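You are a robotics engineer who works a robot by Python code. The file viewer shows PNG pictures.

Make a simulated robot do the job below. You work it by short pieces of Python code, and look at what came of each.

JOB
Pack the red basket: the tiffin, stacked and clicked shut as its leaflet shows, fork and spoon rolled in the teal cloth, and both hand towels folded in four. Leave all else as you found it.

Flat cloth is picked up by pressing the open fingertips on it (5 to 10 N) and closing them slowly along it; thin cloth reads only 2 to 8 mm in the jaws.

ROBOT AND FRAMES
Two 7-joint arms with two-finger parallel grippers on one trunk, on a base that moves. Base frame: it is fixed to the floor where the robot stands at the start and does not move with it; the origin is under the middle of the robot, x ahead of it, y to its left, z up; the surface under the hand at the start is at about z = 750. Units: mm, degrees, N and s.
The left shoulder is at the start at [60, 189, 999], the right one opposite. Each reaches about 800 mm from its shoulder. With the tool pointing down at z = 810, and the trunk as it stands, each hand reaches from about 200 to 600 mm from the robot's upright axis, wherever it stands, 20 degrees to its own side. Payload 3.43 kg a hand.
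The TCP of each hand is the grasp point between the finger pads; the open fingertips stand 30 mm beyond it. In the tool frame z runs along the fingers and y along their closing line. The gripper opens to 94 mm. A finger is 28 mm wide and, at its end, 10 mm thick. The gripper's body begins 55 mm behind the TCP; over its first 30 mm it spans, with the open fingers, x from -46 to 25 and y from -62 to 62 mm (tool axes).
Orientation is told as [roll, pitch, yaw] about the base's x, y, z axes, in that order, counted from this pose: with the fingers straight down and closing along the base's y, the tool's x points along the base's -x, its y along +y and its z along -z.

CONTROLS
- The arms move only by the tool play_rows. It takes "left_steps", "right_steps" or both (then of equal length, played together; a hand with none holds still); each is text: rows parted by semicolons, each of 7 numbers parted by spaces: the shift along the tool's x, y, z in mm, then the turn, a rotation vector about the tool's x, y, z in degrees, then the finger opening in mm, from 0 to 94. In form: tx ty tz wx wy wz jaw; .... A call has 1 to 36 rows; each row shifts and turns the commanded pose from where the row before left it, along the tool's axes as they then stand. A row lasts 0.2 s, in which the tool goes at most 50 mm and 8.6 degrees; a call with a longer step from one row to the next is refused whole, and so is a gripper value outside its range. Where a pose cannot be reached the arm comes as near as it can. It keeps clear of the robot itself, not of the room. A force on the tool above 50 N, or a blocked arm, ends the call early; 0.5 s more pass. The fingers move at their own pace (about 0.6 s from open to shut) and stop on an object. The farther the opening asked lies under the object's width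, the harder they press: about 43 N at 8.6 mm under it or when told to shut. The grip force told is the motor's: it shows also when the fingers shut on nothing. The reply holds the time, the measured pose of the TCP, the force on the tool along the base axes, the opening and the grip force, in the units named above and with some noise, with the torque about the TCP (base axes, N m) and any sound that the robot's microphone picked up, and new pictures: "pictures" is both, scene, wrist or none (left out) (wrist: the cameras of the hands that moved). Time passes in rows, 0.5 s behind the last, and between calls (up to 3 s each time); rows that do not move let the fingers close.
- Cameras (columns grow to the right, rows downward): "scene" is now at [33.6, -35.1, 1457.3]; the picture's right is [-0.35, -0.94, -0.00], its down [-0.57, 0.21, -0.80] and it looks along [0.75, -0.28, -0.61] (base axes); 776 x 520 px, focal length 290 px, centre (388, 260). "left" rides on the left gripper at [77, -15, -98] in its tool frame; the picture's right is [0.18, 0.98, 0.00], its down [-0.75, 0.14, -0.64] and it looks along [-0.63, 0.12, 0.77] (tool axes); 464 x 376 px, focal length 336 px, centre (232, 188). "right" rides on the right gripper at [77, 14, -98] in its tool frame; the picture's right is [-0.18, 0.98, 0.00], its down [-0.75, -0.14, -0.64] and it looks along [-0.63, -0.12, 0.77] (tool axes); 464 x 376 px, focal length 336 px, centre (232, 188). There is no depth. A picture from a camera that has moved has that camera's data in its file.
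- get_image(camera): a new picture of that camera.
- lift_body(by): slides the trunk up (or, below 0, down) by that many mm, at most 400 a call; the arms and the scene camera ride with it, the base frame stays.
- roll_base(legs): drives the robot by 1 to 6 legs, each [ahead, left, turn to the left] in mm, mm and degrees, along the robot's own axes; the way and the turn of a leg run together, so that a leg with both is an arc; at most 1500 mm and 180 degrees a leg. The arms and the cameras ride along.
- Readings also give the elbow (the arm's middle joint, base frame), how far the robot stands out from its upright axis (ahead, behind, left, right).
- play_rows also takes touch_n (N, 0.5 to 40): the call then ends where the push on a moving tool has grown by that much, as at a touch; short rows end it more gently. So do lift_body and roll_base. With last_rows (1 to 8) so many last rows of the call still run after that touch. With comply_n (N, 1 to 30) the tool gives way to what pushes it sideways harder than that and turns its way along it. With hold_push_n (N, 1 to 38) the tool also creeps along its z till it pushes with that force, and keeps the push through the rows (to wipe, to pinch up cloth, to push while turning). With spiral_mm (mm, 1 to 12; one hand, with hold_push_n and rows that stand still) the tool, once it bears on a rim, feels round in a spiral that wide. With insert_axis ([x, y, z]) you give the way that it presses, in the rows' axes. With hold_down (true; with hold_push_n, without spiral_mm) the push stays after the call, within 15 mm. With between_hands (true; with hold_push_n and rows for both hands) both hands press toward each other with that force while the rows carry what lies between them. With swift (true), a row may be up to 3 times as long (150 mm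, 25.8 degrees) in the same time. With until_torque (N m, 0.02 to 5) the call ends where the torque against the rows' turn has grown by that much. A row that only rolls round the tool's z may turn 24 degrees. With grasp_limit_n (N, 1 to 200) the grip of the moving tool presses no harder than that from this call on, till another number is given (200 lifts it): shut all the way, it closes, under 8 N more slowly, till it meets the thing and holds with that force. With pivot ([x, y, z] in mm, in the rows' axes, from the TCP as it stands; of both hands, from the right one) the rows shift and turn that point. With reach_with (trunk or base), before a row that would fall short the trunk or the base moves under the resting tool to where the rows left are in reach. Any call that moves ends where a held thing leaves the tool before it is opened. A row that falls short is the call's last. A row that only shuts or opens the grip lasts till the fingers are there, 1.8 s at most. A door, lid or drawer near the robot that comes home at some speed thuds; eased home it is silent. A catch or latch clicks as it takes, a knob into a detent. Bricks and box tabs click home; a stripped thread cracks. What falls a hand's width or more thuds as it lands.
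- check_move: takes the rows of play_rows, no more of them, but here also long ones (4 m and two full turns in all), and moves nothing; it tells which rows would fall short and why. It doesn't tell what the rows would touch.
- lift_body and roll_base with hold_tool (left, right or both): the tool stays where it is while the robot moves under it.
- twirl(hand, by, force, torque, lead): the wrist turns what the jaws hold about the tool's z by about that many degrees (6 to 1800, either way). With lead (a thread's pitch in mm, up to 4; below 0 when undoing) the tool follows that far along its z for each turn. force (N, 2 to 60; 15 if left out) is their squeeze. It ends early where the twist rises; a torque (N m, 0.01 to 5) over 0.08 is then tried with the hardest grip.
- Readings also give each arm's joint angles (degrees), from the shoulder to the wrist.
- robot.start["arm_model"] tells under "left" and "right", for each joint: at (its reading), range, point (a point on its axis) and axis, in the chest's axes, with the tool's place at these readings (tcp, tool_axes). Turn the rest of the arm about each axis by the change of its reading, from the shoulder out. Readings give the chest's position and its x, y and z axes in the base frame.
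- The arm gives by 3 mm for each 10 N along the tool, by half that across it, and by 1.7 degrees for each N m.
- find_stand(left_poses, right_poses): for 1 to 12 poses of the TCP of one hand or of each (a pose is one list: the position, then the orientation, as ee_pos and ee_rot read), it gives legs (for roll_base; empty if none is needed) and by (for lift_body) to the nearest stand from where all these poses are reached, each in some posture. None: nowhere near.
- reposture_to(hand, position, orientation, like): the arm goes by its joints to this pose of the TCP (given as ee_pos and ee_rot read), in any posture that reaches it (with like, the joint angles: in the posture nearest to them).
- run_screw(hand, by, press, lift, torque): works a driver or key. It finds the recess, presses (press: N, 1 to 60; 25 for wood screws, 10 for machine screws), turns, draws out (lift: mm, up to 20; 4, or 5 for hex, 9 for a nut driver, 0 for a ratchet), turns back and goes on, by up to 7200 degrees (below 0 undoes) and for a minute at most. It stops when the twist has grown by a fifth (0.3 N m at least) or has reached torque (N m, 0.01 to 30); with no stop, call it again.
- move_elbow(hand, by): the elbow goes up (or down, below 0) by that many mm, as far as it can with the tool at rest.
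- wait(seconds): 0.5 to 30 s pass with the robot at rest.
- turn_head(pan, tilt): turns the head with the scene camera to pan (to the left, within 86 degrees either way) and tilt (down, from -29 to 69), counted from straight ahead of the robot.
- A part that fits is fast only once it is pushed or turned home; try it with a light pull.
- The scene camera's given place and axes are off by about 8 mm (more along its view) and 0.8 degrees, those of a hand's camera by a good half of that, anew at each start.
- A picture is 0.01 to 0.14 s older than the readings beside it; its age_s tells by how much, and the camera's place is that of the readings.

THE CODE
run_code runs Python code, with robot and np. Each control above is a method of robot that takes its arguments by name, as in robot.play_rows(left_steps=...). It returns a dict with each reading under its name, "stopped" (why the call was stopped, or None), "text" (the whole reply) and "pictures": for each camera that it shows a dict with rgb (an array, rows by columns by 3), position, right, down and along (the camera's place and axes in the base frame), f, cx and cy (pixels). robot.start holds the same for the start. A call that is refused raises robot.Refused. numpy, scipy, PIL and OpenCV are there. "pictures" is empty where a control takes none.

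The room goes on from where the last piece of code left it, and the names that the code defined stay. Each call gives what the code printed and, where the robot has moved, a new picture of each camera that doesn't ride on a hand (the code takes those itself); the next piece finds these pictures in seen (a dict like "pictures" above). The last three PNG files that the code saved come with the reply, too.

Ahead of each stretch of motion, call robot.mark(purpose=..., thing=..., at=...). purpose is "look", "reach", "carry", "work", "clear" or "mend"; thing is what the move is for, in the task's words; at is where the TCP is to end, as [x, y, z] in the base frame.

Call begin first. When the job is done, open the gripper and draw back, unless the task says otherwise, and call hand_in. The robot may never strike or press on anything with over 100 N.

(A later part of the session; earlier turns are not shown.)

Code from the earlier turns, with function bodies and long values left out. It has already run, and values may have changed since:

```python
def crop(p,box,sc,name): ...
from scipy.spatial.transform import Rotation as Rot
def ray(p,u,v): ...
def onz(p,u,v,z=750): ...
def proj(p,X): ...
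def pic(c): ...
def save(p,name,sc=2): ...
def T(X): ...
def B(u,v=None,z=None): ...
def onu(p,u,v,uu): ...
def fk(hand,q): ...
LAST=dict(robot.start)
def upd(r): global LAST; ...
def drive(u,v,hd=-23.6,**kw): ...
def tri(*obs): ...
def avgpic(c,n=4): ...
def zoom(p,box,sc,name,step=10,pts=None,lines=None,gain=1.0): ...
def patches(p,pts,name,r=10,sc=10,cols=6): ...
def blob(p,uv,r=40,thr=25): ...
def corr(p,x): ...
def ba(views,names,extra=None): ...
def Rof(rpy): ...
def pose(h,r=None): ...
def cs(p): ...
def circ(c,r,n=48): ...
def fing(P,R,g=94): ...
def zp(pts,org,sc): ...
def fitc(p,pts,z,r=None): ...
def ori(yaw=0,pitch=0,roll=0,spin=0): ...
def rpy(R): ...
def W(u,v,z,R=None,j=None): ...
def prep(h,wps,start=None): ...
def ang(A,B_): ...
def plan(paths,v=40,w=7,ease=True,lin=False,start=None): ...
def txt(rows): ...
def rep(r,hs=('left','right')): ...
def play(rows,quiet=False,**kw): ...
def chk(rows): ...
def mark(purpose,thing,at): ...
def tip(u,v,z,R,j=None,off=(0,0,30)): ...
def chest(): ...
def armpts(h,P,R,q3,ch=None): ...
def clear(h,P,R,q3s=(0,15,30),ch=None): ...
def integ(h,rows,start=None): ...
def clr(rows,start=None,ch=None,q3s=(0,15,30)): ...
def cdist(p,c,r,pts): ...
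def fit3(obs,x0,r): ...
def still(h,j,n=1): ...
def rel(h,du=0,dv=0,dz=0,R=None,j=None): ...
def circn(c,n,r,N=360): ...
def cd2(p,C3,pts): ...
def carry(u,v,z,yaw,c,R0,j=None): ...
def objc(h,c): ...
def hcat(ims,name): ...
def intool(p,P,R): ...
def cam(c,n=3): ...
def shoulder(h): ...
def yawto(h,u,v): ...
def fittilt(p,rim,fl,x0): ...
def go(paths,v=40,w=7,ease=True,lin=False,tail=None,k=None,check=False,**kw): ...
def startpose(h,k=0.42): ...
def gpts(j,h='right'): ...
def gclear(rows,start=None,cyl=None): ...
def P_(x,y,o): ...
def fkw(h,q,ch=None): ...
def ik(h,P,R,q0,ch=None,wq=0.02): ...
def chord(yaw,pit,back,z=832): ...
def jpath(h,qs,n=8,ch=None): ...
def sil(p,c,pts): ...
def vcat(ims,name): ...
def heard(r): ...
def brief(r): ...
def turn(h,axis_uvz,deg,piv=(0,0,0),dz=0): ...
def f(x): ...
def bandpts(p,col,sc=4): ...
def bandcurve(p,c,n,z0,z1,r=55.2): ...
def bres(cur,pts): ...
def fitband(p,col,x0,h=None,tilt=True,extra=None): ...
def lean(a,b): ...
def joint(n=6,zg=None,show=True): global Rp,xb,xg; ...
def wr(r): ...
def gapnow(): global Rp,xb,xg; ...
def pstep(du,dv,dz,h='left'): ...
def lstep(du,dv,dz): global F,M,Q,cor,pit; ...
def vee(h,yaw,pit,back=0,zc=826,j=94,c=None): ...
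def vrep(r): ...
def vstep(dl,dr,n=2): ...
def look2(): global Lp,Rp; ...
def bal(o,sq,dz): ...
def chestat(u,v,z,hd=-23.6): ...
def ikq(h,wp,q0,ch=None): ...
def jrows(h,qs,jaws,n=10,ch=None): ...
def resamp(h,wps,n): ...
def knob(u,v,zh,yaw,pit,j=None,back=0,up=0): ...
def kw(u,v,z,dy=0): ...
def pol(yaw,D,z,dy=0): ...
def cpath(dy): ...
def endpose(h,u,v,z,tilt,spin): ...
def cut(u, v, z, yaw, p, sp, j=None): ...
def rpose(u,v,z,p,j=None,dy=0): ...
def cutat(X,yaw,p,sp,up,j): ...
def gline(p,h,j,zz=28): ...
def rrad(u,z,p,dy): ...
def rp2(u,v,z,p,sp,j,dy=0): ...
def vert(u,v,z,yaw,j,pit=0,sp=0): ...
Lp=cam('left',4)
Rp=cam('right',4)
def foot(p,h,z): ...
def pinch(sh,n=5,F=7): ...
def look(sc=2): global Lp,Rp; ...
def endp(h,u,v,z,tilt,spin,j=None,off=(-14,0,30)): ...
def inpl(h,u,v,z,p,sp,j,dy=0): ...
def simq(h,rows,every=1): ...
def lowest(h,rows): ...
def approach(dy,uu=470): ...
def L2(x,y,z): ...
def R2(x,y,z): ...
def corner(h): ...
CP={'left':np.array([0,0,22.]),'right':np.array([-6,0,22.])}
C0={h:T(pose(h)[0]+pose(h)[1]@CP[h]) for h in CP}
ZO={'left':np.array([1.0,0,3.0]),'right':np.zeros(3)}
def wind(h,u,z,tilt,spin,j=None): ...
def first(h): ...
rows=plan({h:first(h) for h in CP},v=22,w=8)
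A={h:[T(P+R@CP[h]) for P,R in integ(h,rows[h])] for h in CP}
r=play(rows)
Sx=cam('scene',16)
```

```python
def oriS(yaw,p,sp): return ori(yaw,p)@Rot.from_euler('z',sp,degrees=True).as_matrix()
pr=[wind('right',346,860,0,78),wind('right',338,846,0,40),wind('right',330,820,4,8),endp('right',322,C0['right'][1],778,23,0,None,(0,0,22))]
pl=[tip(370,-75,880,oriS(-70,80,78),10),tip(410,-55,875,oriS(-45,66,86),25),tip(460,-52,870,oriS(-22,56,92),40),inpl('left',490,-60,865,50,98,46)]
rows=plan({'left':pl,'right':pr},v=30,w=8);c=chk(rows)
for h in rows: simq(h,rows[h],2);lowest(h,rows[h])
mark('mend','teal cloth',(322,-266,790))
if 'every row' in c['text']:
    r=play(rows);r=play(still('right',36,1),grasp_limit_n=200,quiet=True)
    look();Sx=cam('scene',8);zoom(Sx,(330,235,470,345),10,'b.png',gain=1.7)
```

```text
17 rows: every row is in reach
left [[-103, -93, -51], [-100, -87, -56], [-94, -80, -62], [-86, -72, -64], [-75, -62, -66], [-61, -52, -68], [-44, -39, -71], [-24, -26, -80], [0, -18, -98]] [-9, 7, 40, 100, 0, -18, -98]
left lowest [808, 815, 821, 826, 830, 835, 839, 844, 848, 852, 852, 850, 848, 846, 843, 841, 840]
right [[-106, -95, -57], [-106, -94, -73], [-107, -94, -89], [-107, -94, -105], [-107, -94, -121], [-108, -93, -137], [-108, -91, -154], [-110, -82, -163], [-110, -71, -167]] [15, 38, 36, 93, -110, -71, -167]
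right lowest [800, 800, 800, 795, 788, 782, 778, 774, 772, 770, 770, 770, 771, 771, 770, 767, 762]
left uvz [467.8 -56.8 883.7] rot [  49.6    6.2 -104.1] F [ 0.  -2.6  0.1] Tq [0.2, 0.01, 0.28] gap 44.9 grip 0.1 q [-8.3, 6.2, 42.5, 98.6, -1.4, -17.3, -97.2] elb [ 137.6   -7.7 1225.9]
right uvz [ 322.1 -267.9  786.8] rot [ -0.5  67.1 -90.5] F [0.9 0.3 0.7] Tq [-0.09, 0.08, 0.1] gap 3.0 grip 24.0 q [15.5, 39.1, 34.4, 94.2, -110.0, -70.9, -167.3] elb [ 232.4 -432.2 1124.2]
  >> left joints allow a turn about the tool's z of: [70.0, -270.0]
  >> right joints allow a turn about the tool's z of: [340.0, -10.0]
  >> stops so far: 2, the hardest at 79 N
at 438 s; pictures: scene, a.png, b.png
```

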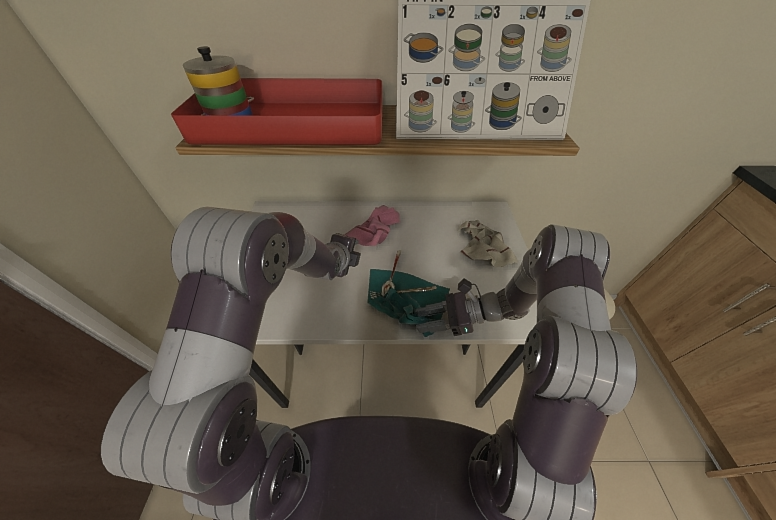

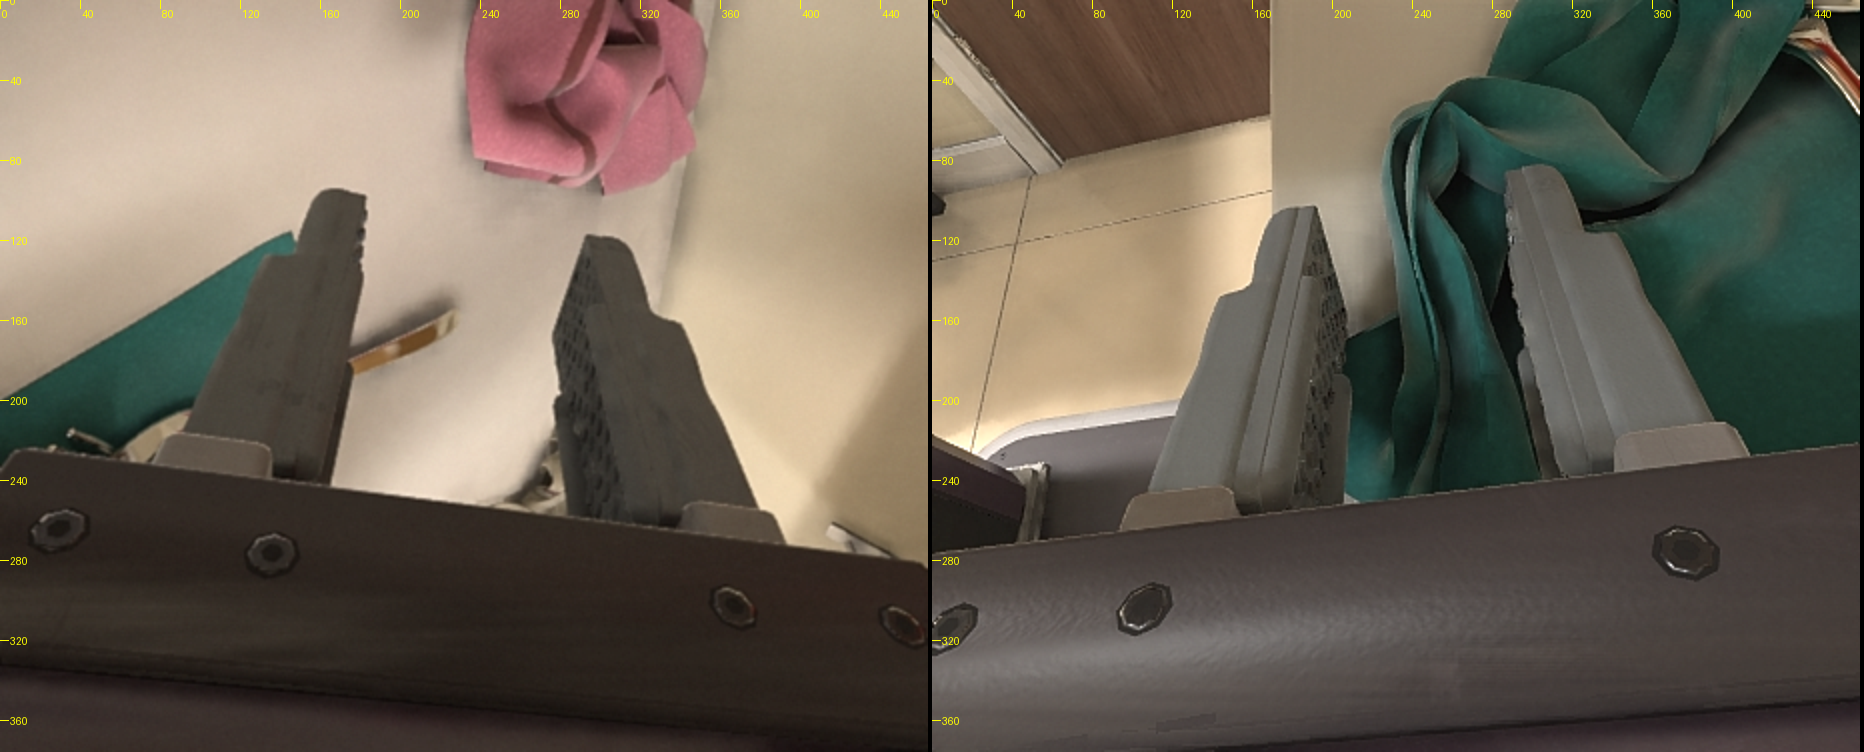

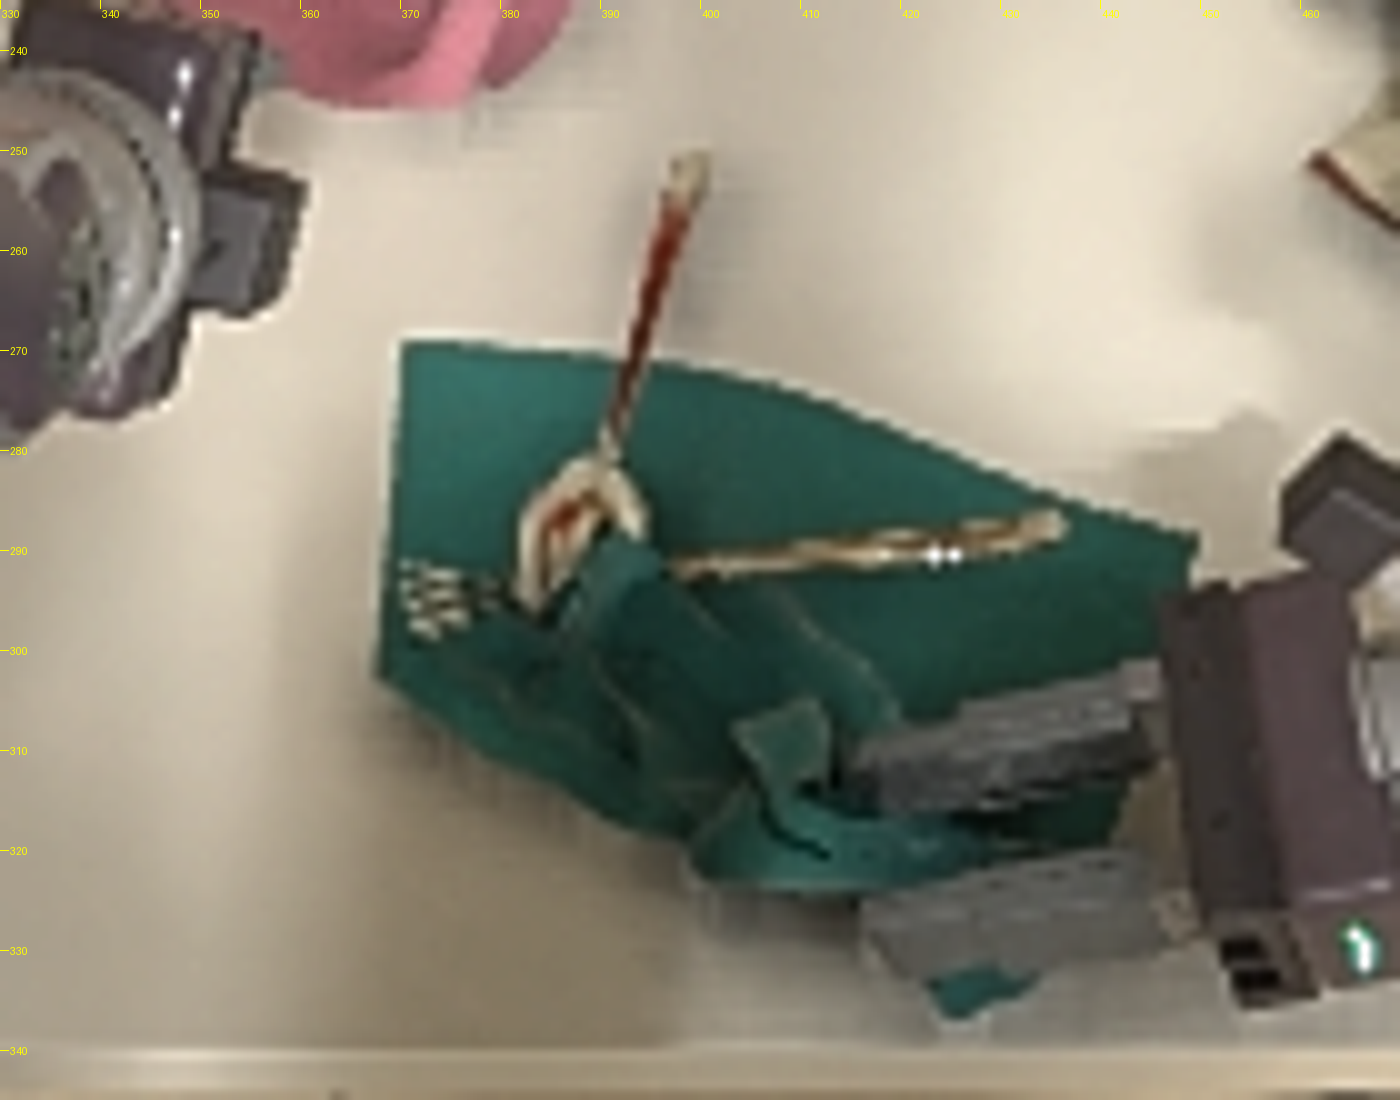

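```python
for n_,q,z_ in(('spoon end',(399.3,250),765),('spoon mid',(394.5,266),765),('spoon neck',(390.5,280.5),765),('fork end',(436.3,287.2),756),('fork mid',(415,290.3),762),('fork neck',(398,291.5),764),('tines',(370,295),770),('FL',(370,269),753),('FR',(449.8,288.7),753)): print(n_,T(onz(Sx,*q,z_)))
def spof(h,R,u,v): 
    # spin of R about the tool's z, counted from the in-plane pose of the same pitch
    z=T(R[:,2]);p=np.degrees(np.arctan2(np.hypot(z[0],z[1]),-z[2]));return Rot.from_matrix(ori(yawto(h,u,v),p).T@R).as_rotvec(degrees=True)[2]
def cross(h,a,b,n=7,dy=0):
    # a,b: (u,v,z,pitch,spin,jaw) of the fingertips; stays in the arm's plane
    return [inpl(h,*(np.array(a)*(1-t)+np.array(b)*t),dy) for t in np.linspace(0,1,n+1)[1:]]
best=None
for dy in(0,0.2,-0.2):
    ysl=yawto('left',520,-180)
    pl=cross('left',(490,-60,865,50,98,45),(505,-150,835,16,40,30),8,dy)+[tip(515,-172,805,oriS(-10,12,0),28),tip(517,-178,790,oriS(-8,10,0),26)]
    pr=[endp('right',325,-275,800,27,0,40),tip(370,-330,830,oriS(45,58,-145),40),inpl('right',440,-345,850,48,-110,36,dy)]+cross('right',(440,-345,850,48,-110,36),(430,-330,820,0,-90,28),6,dy)+[vert(424,-300,800,6,26,0,-90)]
    rows=plan({'left':pl[:1]*0+resamp('left',pl,10),'right':pr},v=35,w=8);c=chk(rows)
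    if best is None and 'every row' in c['text']: best=rows
rows=best or rows
for h in rows: simq(h,rows[h],2);lowest(h,rows[h])
clr(rows)
```

```text
spoon end [ 581.3 -194.8  765. ]
spoon mid [ 513.1 -179.8  765. ]
spoon neck [ 456.7 -168.5  765. ]
fork end [ 442.3 -303.6  756. ]
fork mid [ 425.3 -239.9  762. ]
fork neck [ 418.4 -190.7  764. ]
tines [ 400.1 -111.7  770. ]
FL [ 509.  -103.9  753. ]
FR [ 440.1 -343.4  753. ]
33 rows: every row is in reach
33 rows: every row is in reach
33 rows: every row is in reach
left [[0, -15, -96], [1, -9, -91], [2, -8, -90], [2, -6, -89], [2, -5, -87], [1, -3, -84], [2, -1, -84], [3, 0, -83], [2, 2, -81], [1, 3, -78], [0, 12, -68], [0, 25, -55], [0, 38, -42], [-2, 42, -25], [-3, 45, -8], [-3, 47, 9], [-3, 50, 15]] [-21, 49, 16, 55, -3, 50, 15]
left lowest [839, 839, 839, 839, 838, 838, 838, 838, 838, 837, 837, 837, 837, 837, 836, 836, 836, 836, 835, 835, 833, 832, 831, 829, 828, 826, 823, 819, 816, 811, 805, 795, 787]
right [[-112, -71, -165], [-113, -70, -157], [-106, -67, -151], [-97, -64, -146], [-86, -60, -140], [-74, -55, -133], [-59, -52, -126], [-44, -47, -119], [-28, -40, -112], [-9, -30, -109], [0, -13, -106], [0, 11, -100], [0, 33, -94], [0, 40, -92], [0, 44, -91], [0, 47, -90], [0, 45, -88]] [-8, 36, 11, 89, 0, 45, -88]
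right lowest [779, 800, 803, 805, 806, 806, 806, 806, 805, 806, 807, 809, 812, 815, 818, 821, 824, 826, 827, 828, 826, 825, 824, 823, 821, 821, 820, 821, 821, 821, 820, 811, 800]
left clear min 89 at row 32 of 33, end 89; wrist dist max 531
right clear min 126 at row 30 of 33, end 134; wrist dist max 453
at 438 s; pictures: scene
```

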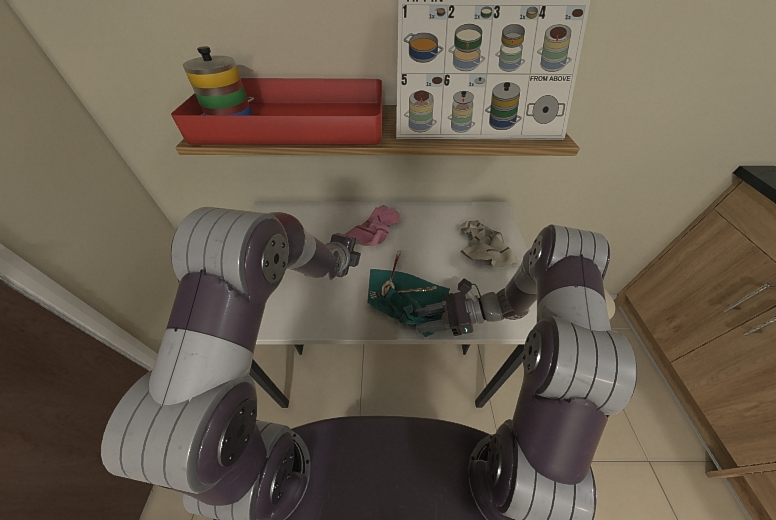

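```python
import inspect
S=cam('scene',4)
zoom(S,(170,120,620,460),3,'s.png',step=20,gain=1.2)
look()
print({h:(T(pose(h)[0]),np.round(LAST[h+'_joint angles'])) for h in('left','right')})
```

```text
{'left': (array([466.9, -56.8, 883.8]), array([ -8.,   6.,  42.,  99.,  -1., -17., -97.])), 'right': (array([ 321.7, -267.8,  786.5]), array([  16.,   39.,   34.,   94., -110.,  -71., -168.]))}
at 438 s; pictures: s.png, a.png
```

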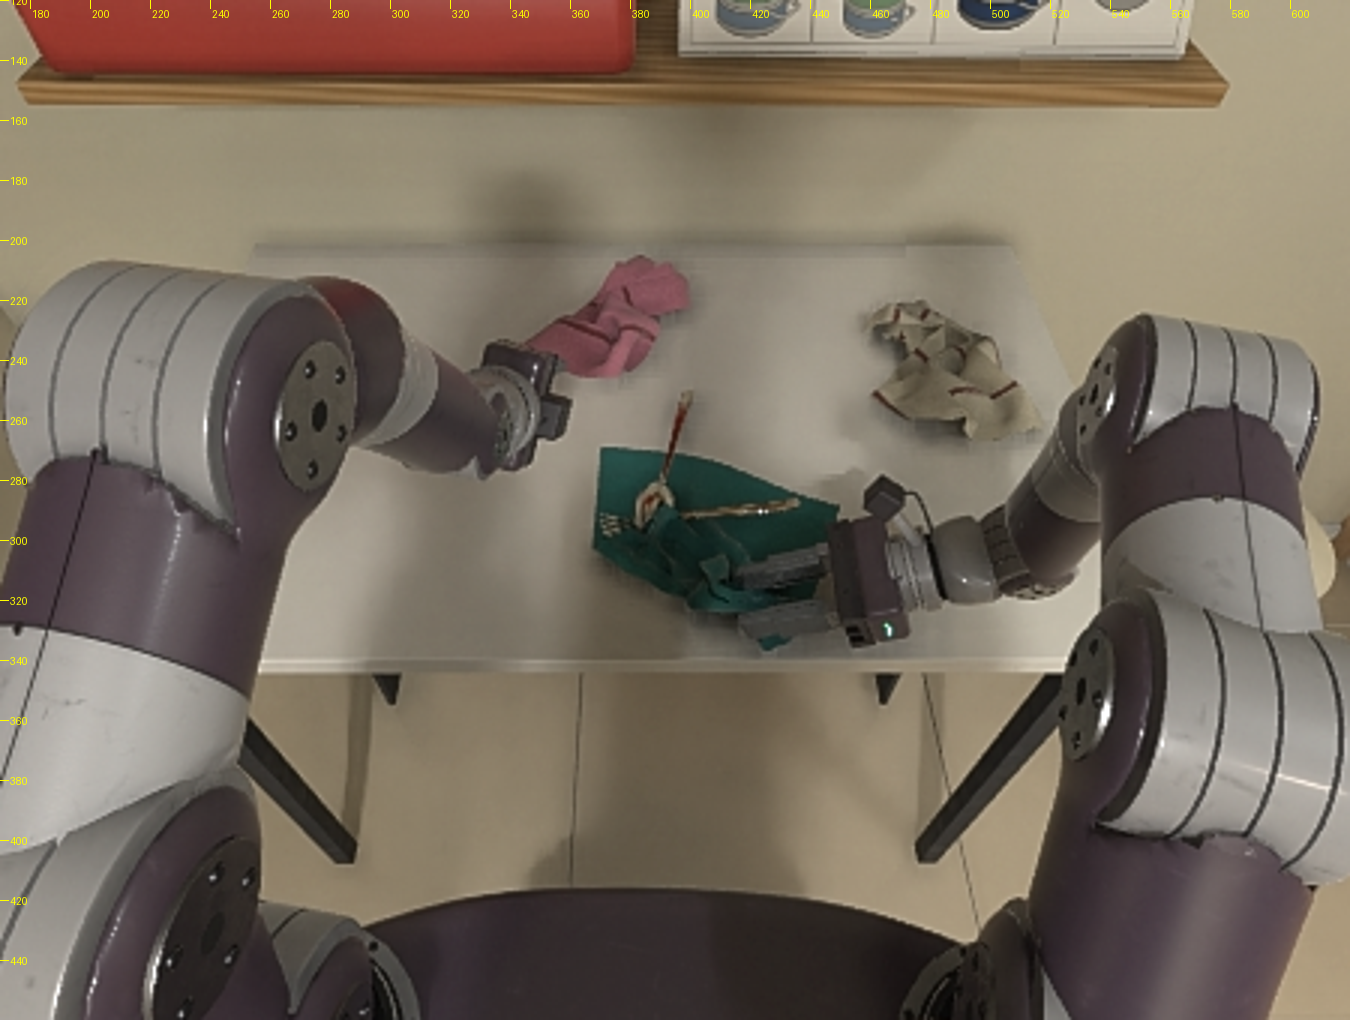

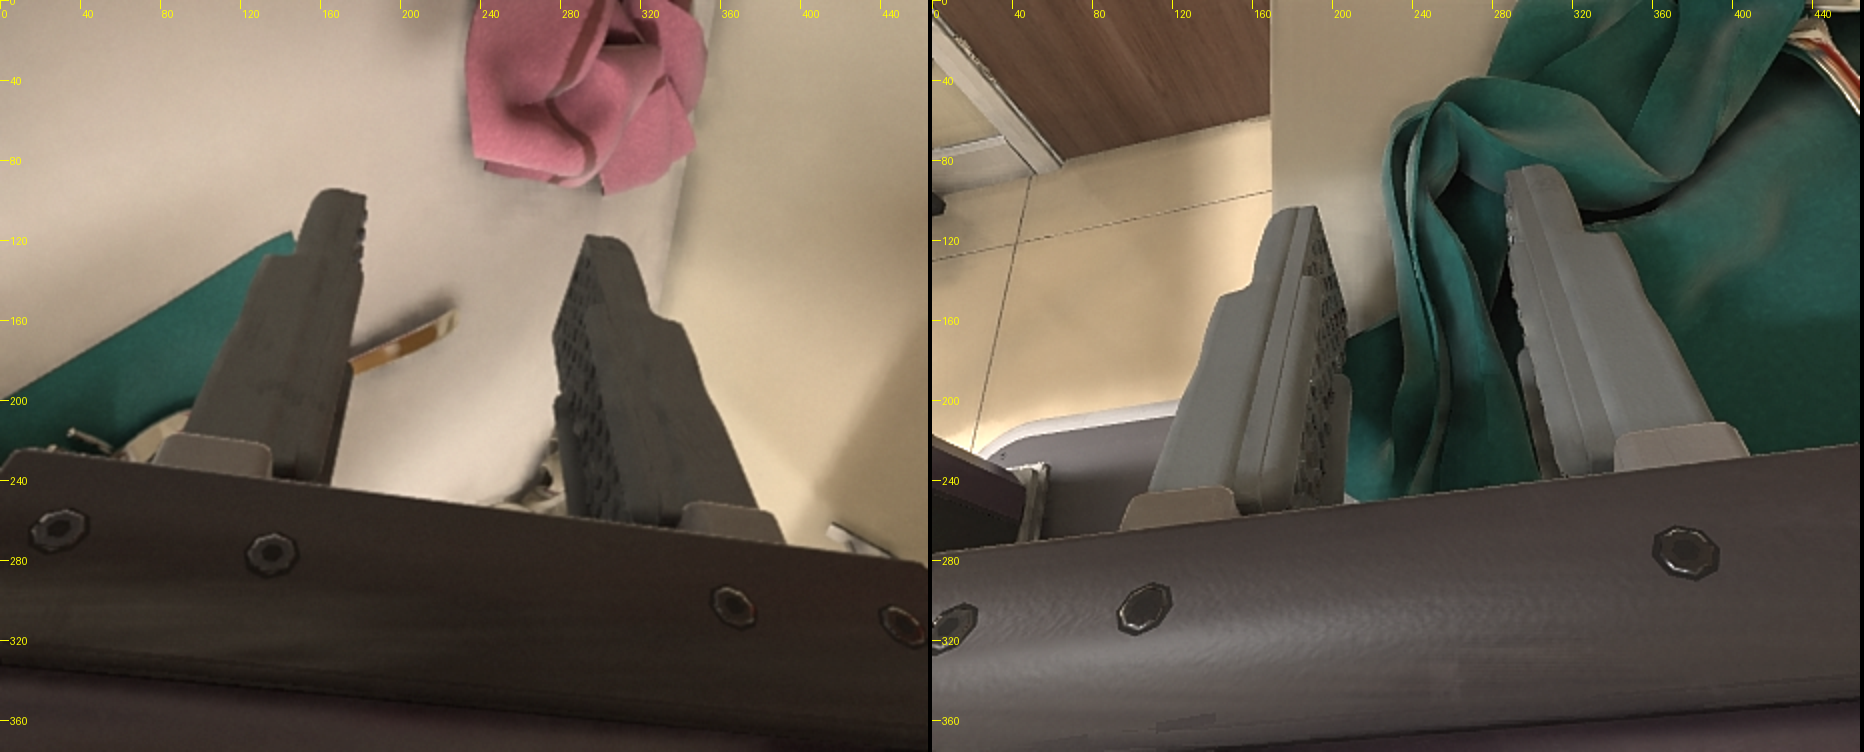

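```python
chk(best)
for h in best: lowest(h,best[h])
mark('mend','fork and spoon',(517,-178,820))
r=play(best,grasp_limit_n=200)
brief(r)
look()
S=cam('scene',4)
zoom(S,(300,200,540,360),5,'s.png',step=20,gain=1.2)
```

```text
33 rows: every row is in reach
left lowest [839, 839, 839, 839, 838, 838, 838, 838, 838, 837, 837, 837, 837, 837, 836, 836, 836, 836, 835, 835, 833, 832, 831, 829, 828, 826, 823, 819, 816, 811, 805, 795, 787]
right lowest [779, 800, 803, 805, 806, 806, 806, 806, 805, 806, 807, 809, 812, 815, 818, 821, 824, 826, 827, 828, 826, 825, 824, 823, 821, 821, 820, 821, 821, 821, 820, 811, 800]
left uvz [ 511.9 -177.5  819.9] rot [ -0.2 -10.1  -8.3] F [-0.1 -0.4  0.4] Tq [0.02, -0.0, 0.02] gap 27.4 grip 0.0 q [-20.7, 48.5, 16.9, 55.1, -2.7, 49.5, 14.0] elb [ 240.2  -82.7 1130.9]
right uvz [ 423.8 -299.2  830.1] rot [ 0.   0.2 96. ] F [0.  0.  0.2] Tq [-0.02, -0.01, 0.0] gap 24.8 grip 0.1 q [-8.3, 36.0, 10.0, 89.4, -0.4, 44.5, -87.5] elb [ 209.1 -328.8 1205.1]
  >> left joints allow a turn about the tool's z of: [180.0, -150.0]
  >> right joints allow a turn about the tool's z of: [260.0, -80.0]
  >> stops so far: 2, the hardest at 79 N
  left [ 511.9 -177.5  819.9] F [-0.1 -0.4  0.4] Tq [0.02, -0.0, 0.02] gap 27.4 |  right [ 423.8 -299.2  830.1] F [0.  0.  0.2] Tq [-0.02, -0.01, 0.0] gap 24.8 |[]
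at 445 s; pictures: scene, a.png, s.png
```

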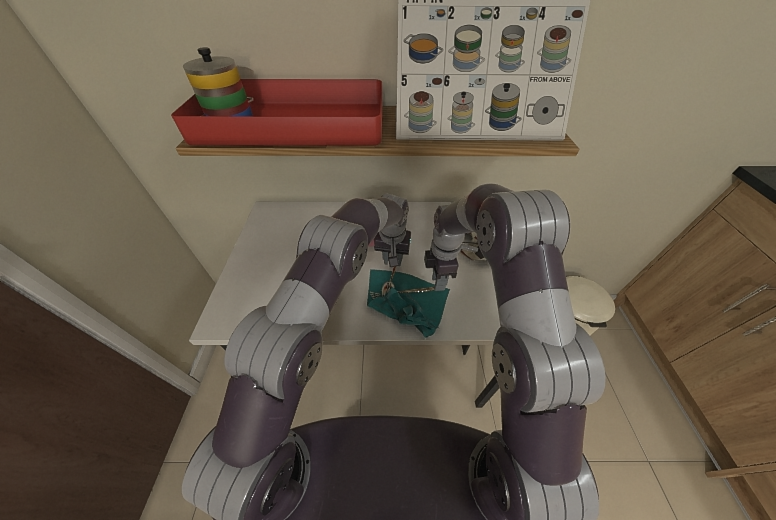

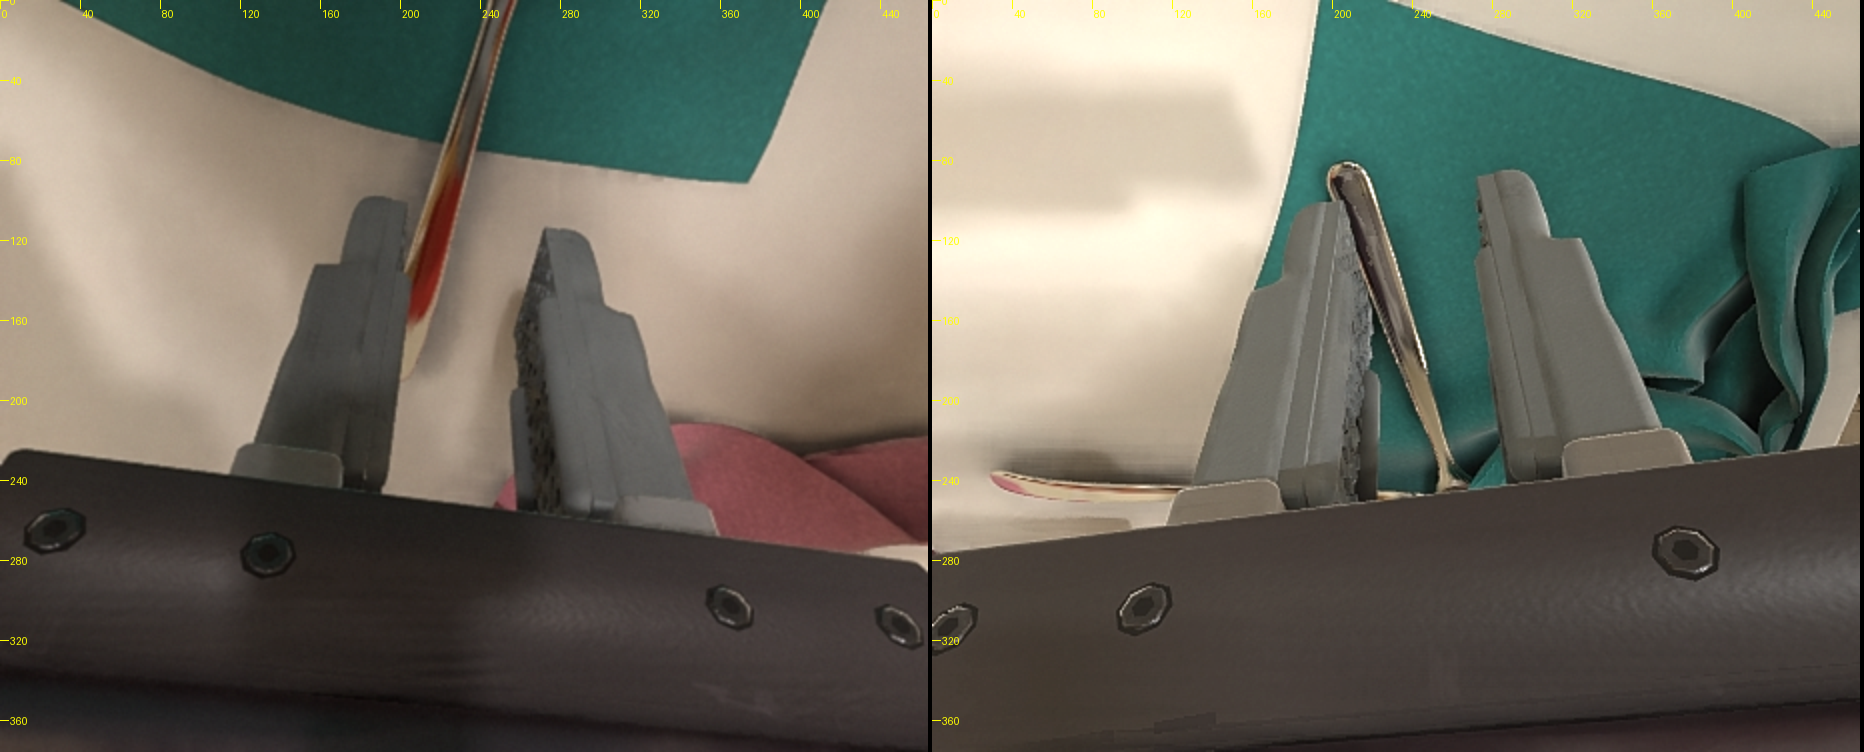

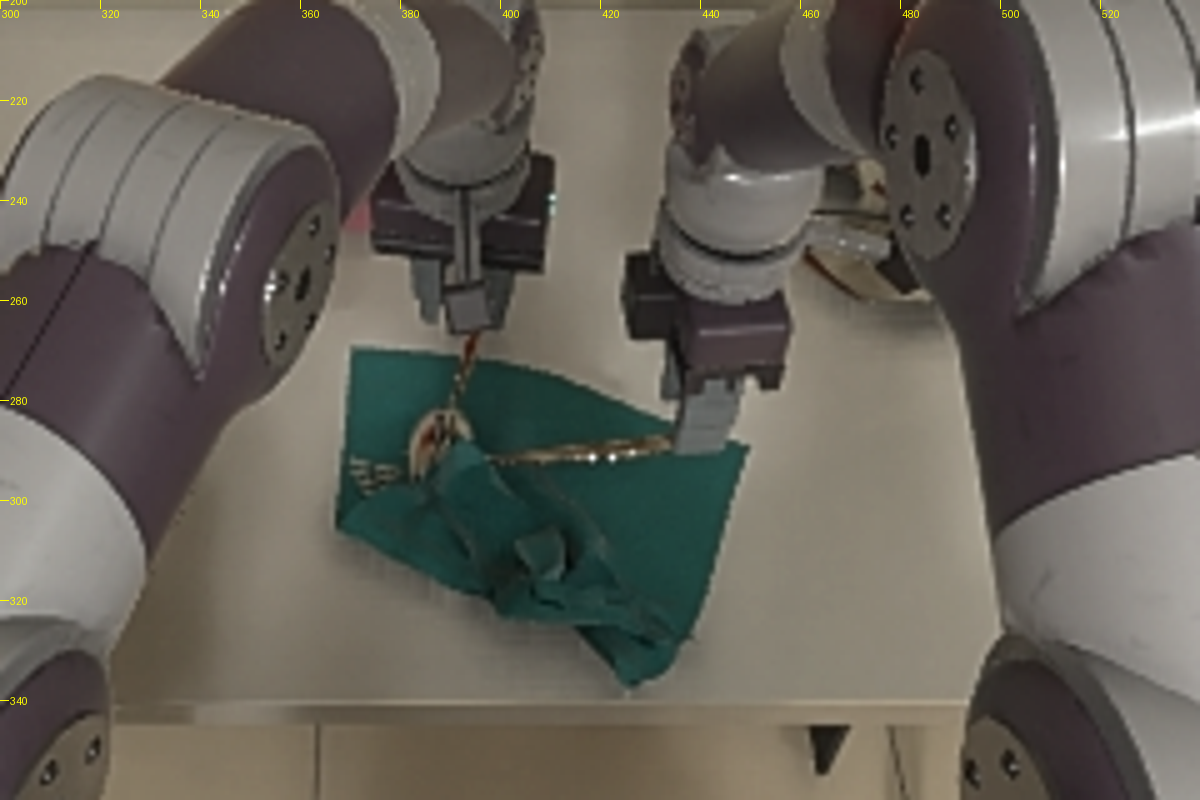

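```python
for z in(756,762,768):
    print(z,[T(onz(Lp,*p,z)) for p in[(251,0),(235,50),(221,100),(211,140),(202,188)]])
for z in(753,759):
    print(z,[T(onz(Rp,*p,z)) for p in[(206,81),(222,130),(240,180),(256,230),(30,238),(120,246)]])
print('cloth corners',T(onz(Lp,374,91,756)),T(onz(Rp,194,-8,753)))
print(T(tri([(Lp,202,188),(Rp,30,238)])) if False else '')
hcat([zoom(Lp,(150,0,310,200),5,None,step=10,gain=1.3),zoom(Rp,(0,60,300,260),5,None,step=10,gain=1.1)],'a.png')
```

```text
756 [array([ 473.9, -173.9,  756. ]), array([ 495.6, -179.4,  756. ]), array([ 523.3, -185.5,  756. ]), array([ 551.5, -191. ,  756. ]), array([ 595.9, -197.6,  756. ])]
762 [array([ 471.7, -174. ,  762. ]), array([ 492.5, -179.4,  762. ]), array([ 519. , -185.2,  762. ]), array([ 546. , -190.4,  762. ]), array([ 588.6, -196.8,  762. ])]
768 [array([ 469.4, -174.2,  768. ]), array([ 489.3, -179.3,  768. ]), array([ 514.7, -184.9,  768. ]), array([ 540.6, -189.9,  768. ]), array([ 581.4, -196. ,  768. ])]
753 [array([ 442. , -298.9,  753. ]), array([ 436.5, -269.2,  753. ]), array([ 428.4, -231.4,  753. ]), array([ 419.5, -183.1,  753. ]), array([ 591.2, -186.9,  753. ]), array([ 525.5, -172.7,  753. ])]
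759 [array([ 441.3, -301.4,  759. ]), array([ 436. , -272.7,  759. ]), array([ 428.2, -236.2,  759. ]), array([ 419.6, -189.6,  759. ]), array([ 585.2, -193.2,  759. ]), array([ 521.9, -179.6,  759. ])]
cloth corners [ 512.8 -109.3  756. ] [ 442.1 -339.9  753. ]
at 445 s; pictures: none, as the robot has not moved
```

```python
mark('mend','spoon',(496,-180,790))
RS=ori(-11.5,8)
rows=plan({'left':[tip(503,-181.6,774,RS,26),tip(502,-181.4,760,RS,26)]},v=14)
rows['left']+=[[0]*6+[0]]
chk(rows)
r=play(rows,quiet=True);brief(r)
look()
```

```text
5 rows: every row is in reach
  left [ 498.  -180.7  790.6] F [-0.2 -0.5  1.6] Tq [0.05, 0.02, 0.02] gap 0.0 |  right [ 424.  -299.4  830.1] F [-0.1  0.3  0.1] Tq [-0.04, -0.01, -0.01] gap 24.8 |[]
at 447 s; pictures: scene, a.png
```

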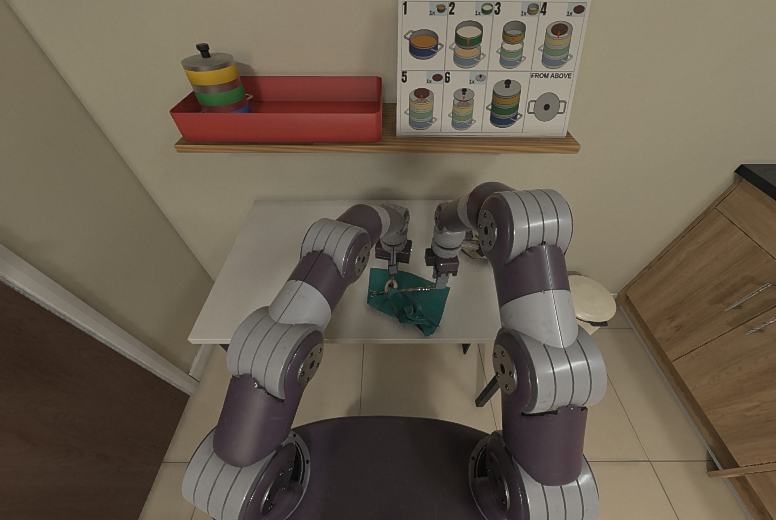

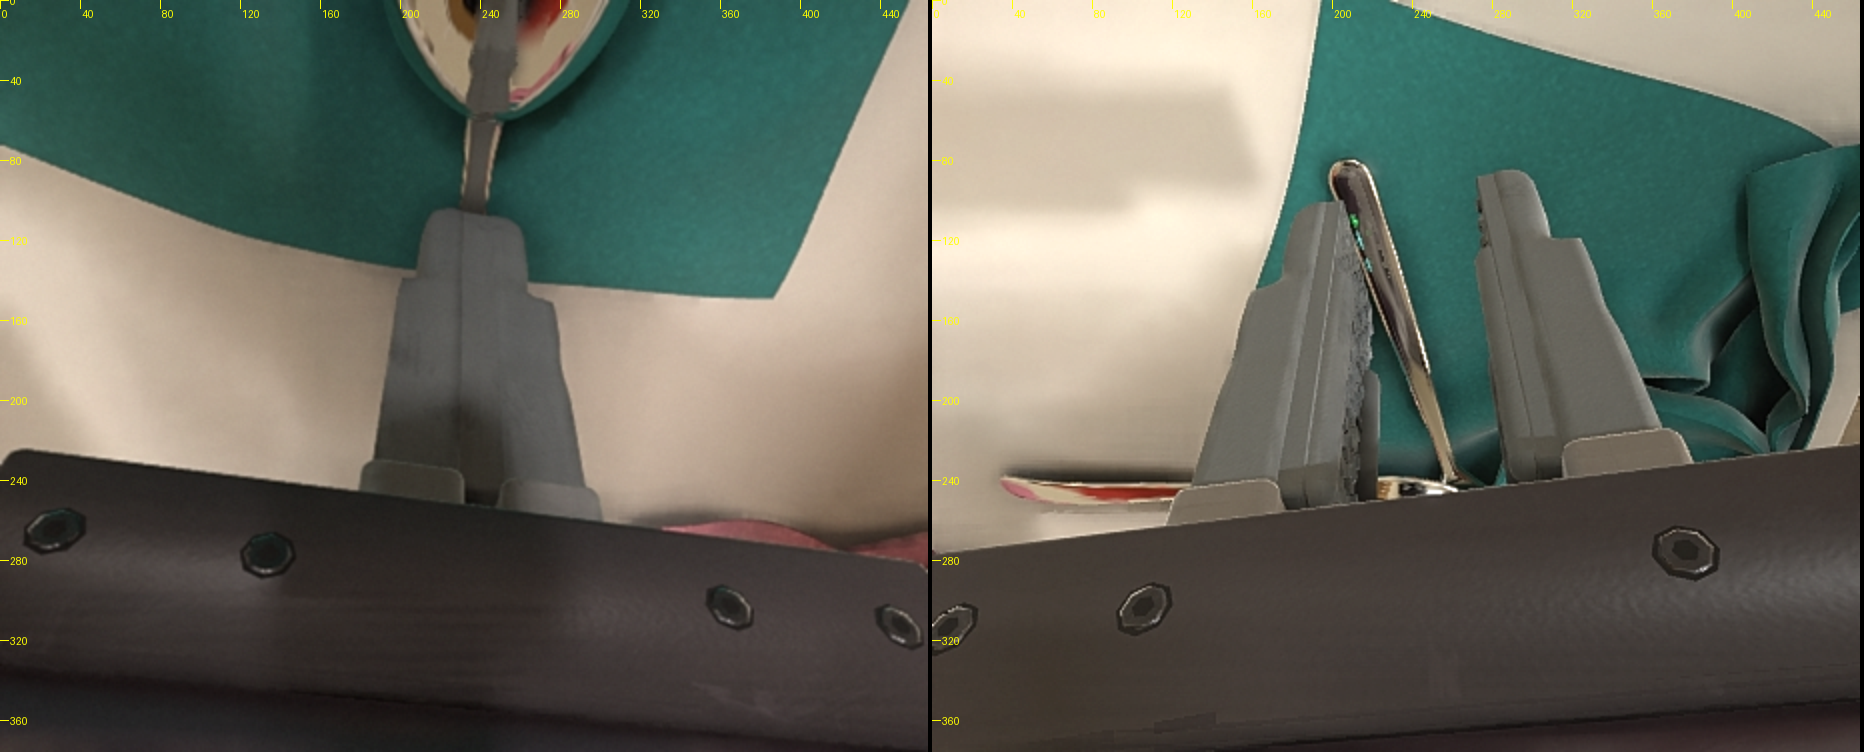

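```python
mark('mend','spoon',(522,-186,787))
RS=ori(-11.5,8)
rows={'left':[[0,0,-3,0,0,0,26]]}
r=play(rows,quiet=True)
rows=plan({'left':[tip(527,-186.3,763,RS,26),tip(527,-186.3,757.3,RS,26)]},v=14,lin=True)
chk(rows)
r=play(rows,quiet=True);brief(r)
look()
```

```text
4 rows: every row is in reach
  left [ 522.8 -185.6  788. ] F [ 0.1 -0.4  0.2] Tq [0.04, 0.01, 0.02] gap 26.1 |  right [ 424.1 -299.3  830.1] F [-0.2  0.1  0.1] Tq [-0.04, -0.02, 0.0] gap 24.8 |[]
at 449 s; pictures: scene, a.png
```

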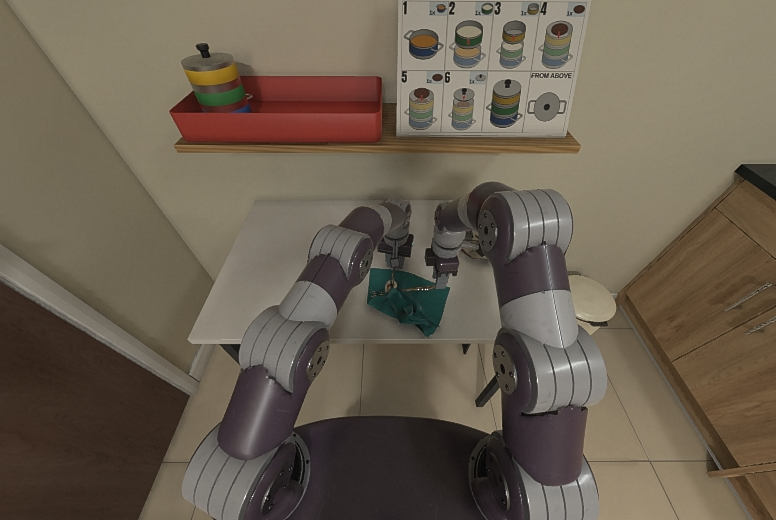

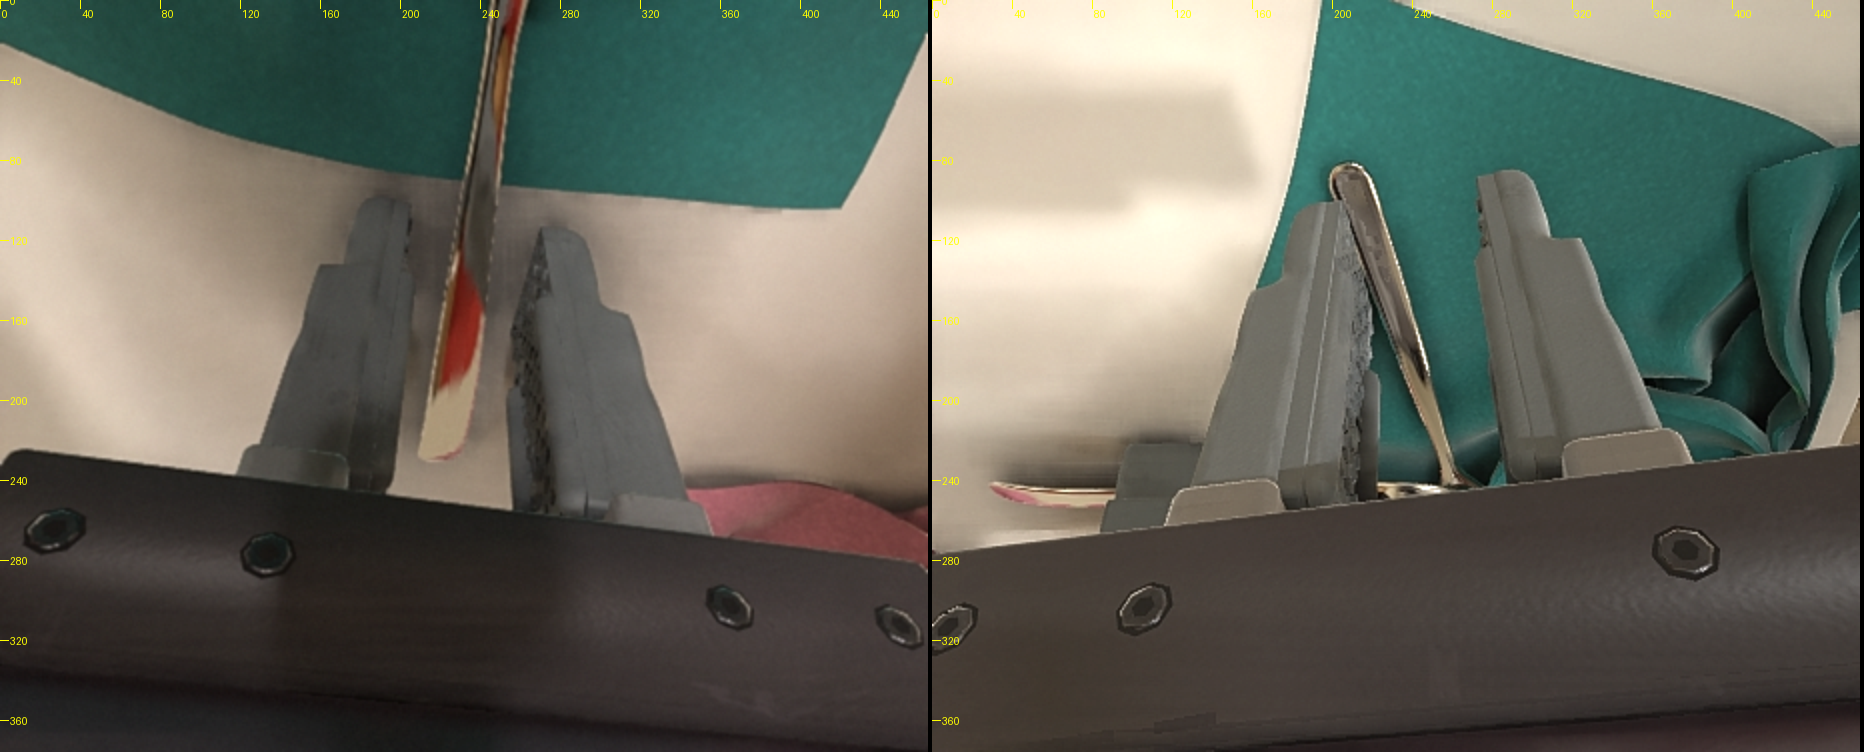

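```python
print(T(pose('left')[0]))
d=pose('left')[1].T@B(0,0,-1.5)
r=play({'left':[list(d)+[0,0,0,26]]*4},touch_n=1.5,quiet=True);brief(r)
r=play(still('left',0,1),quiet=True);brief(r)
look()
```

```text
[ 522.8 -185.6  788. ]
  left [ 522.6 -185.9  788. ] F [ 0.  -0.1  0.6] Tq [0.04, 0.03, 0.01] gap 26.1 |  right [ 424.1 -299.3  830.1] F [-0.2  0.2  0. ] Tq [-0.04, -0.02, 0.0] gap 24.8 |[] stopped in row 2 (left hand): the force on the tool changed by as much as was asked; the commanded pose now lies on the row's line, as far along as the tool got
  left [ 522.6 -185.4  787.9] F [ 0.  -0.5  0.4] Tq [0.06, 0.01, 0.03] gap 8.6 |  right [ 424.1 -299.5  830.1] F [-0.2  0.2  0. ] Tq [-0.03, -0.01, -0.01] gap 24.8 |[]
at 450 s; pictures: scene, a.png
```

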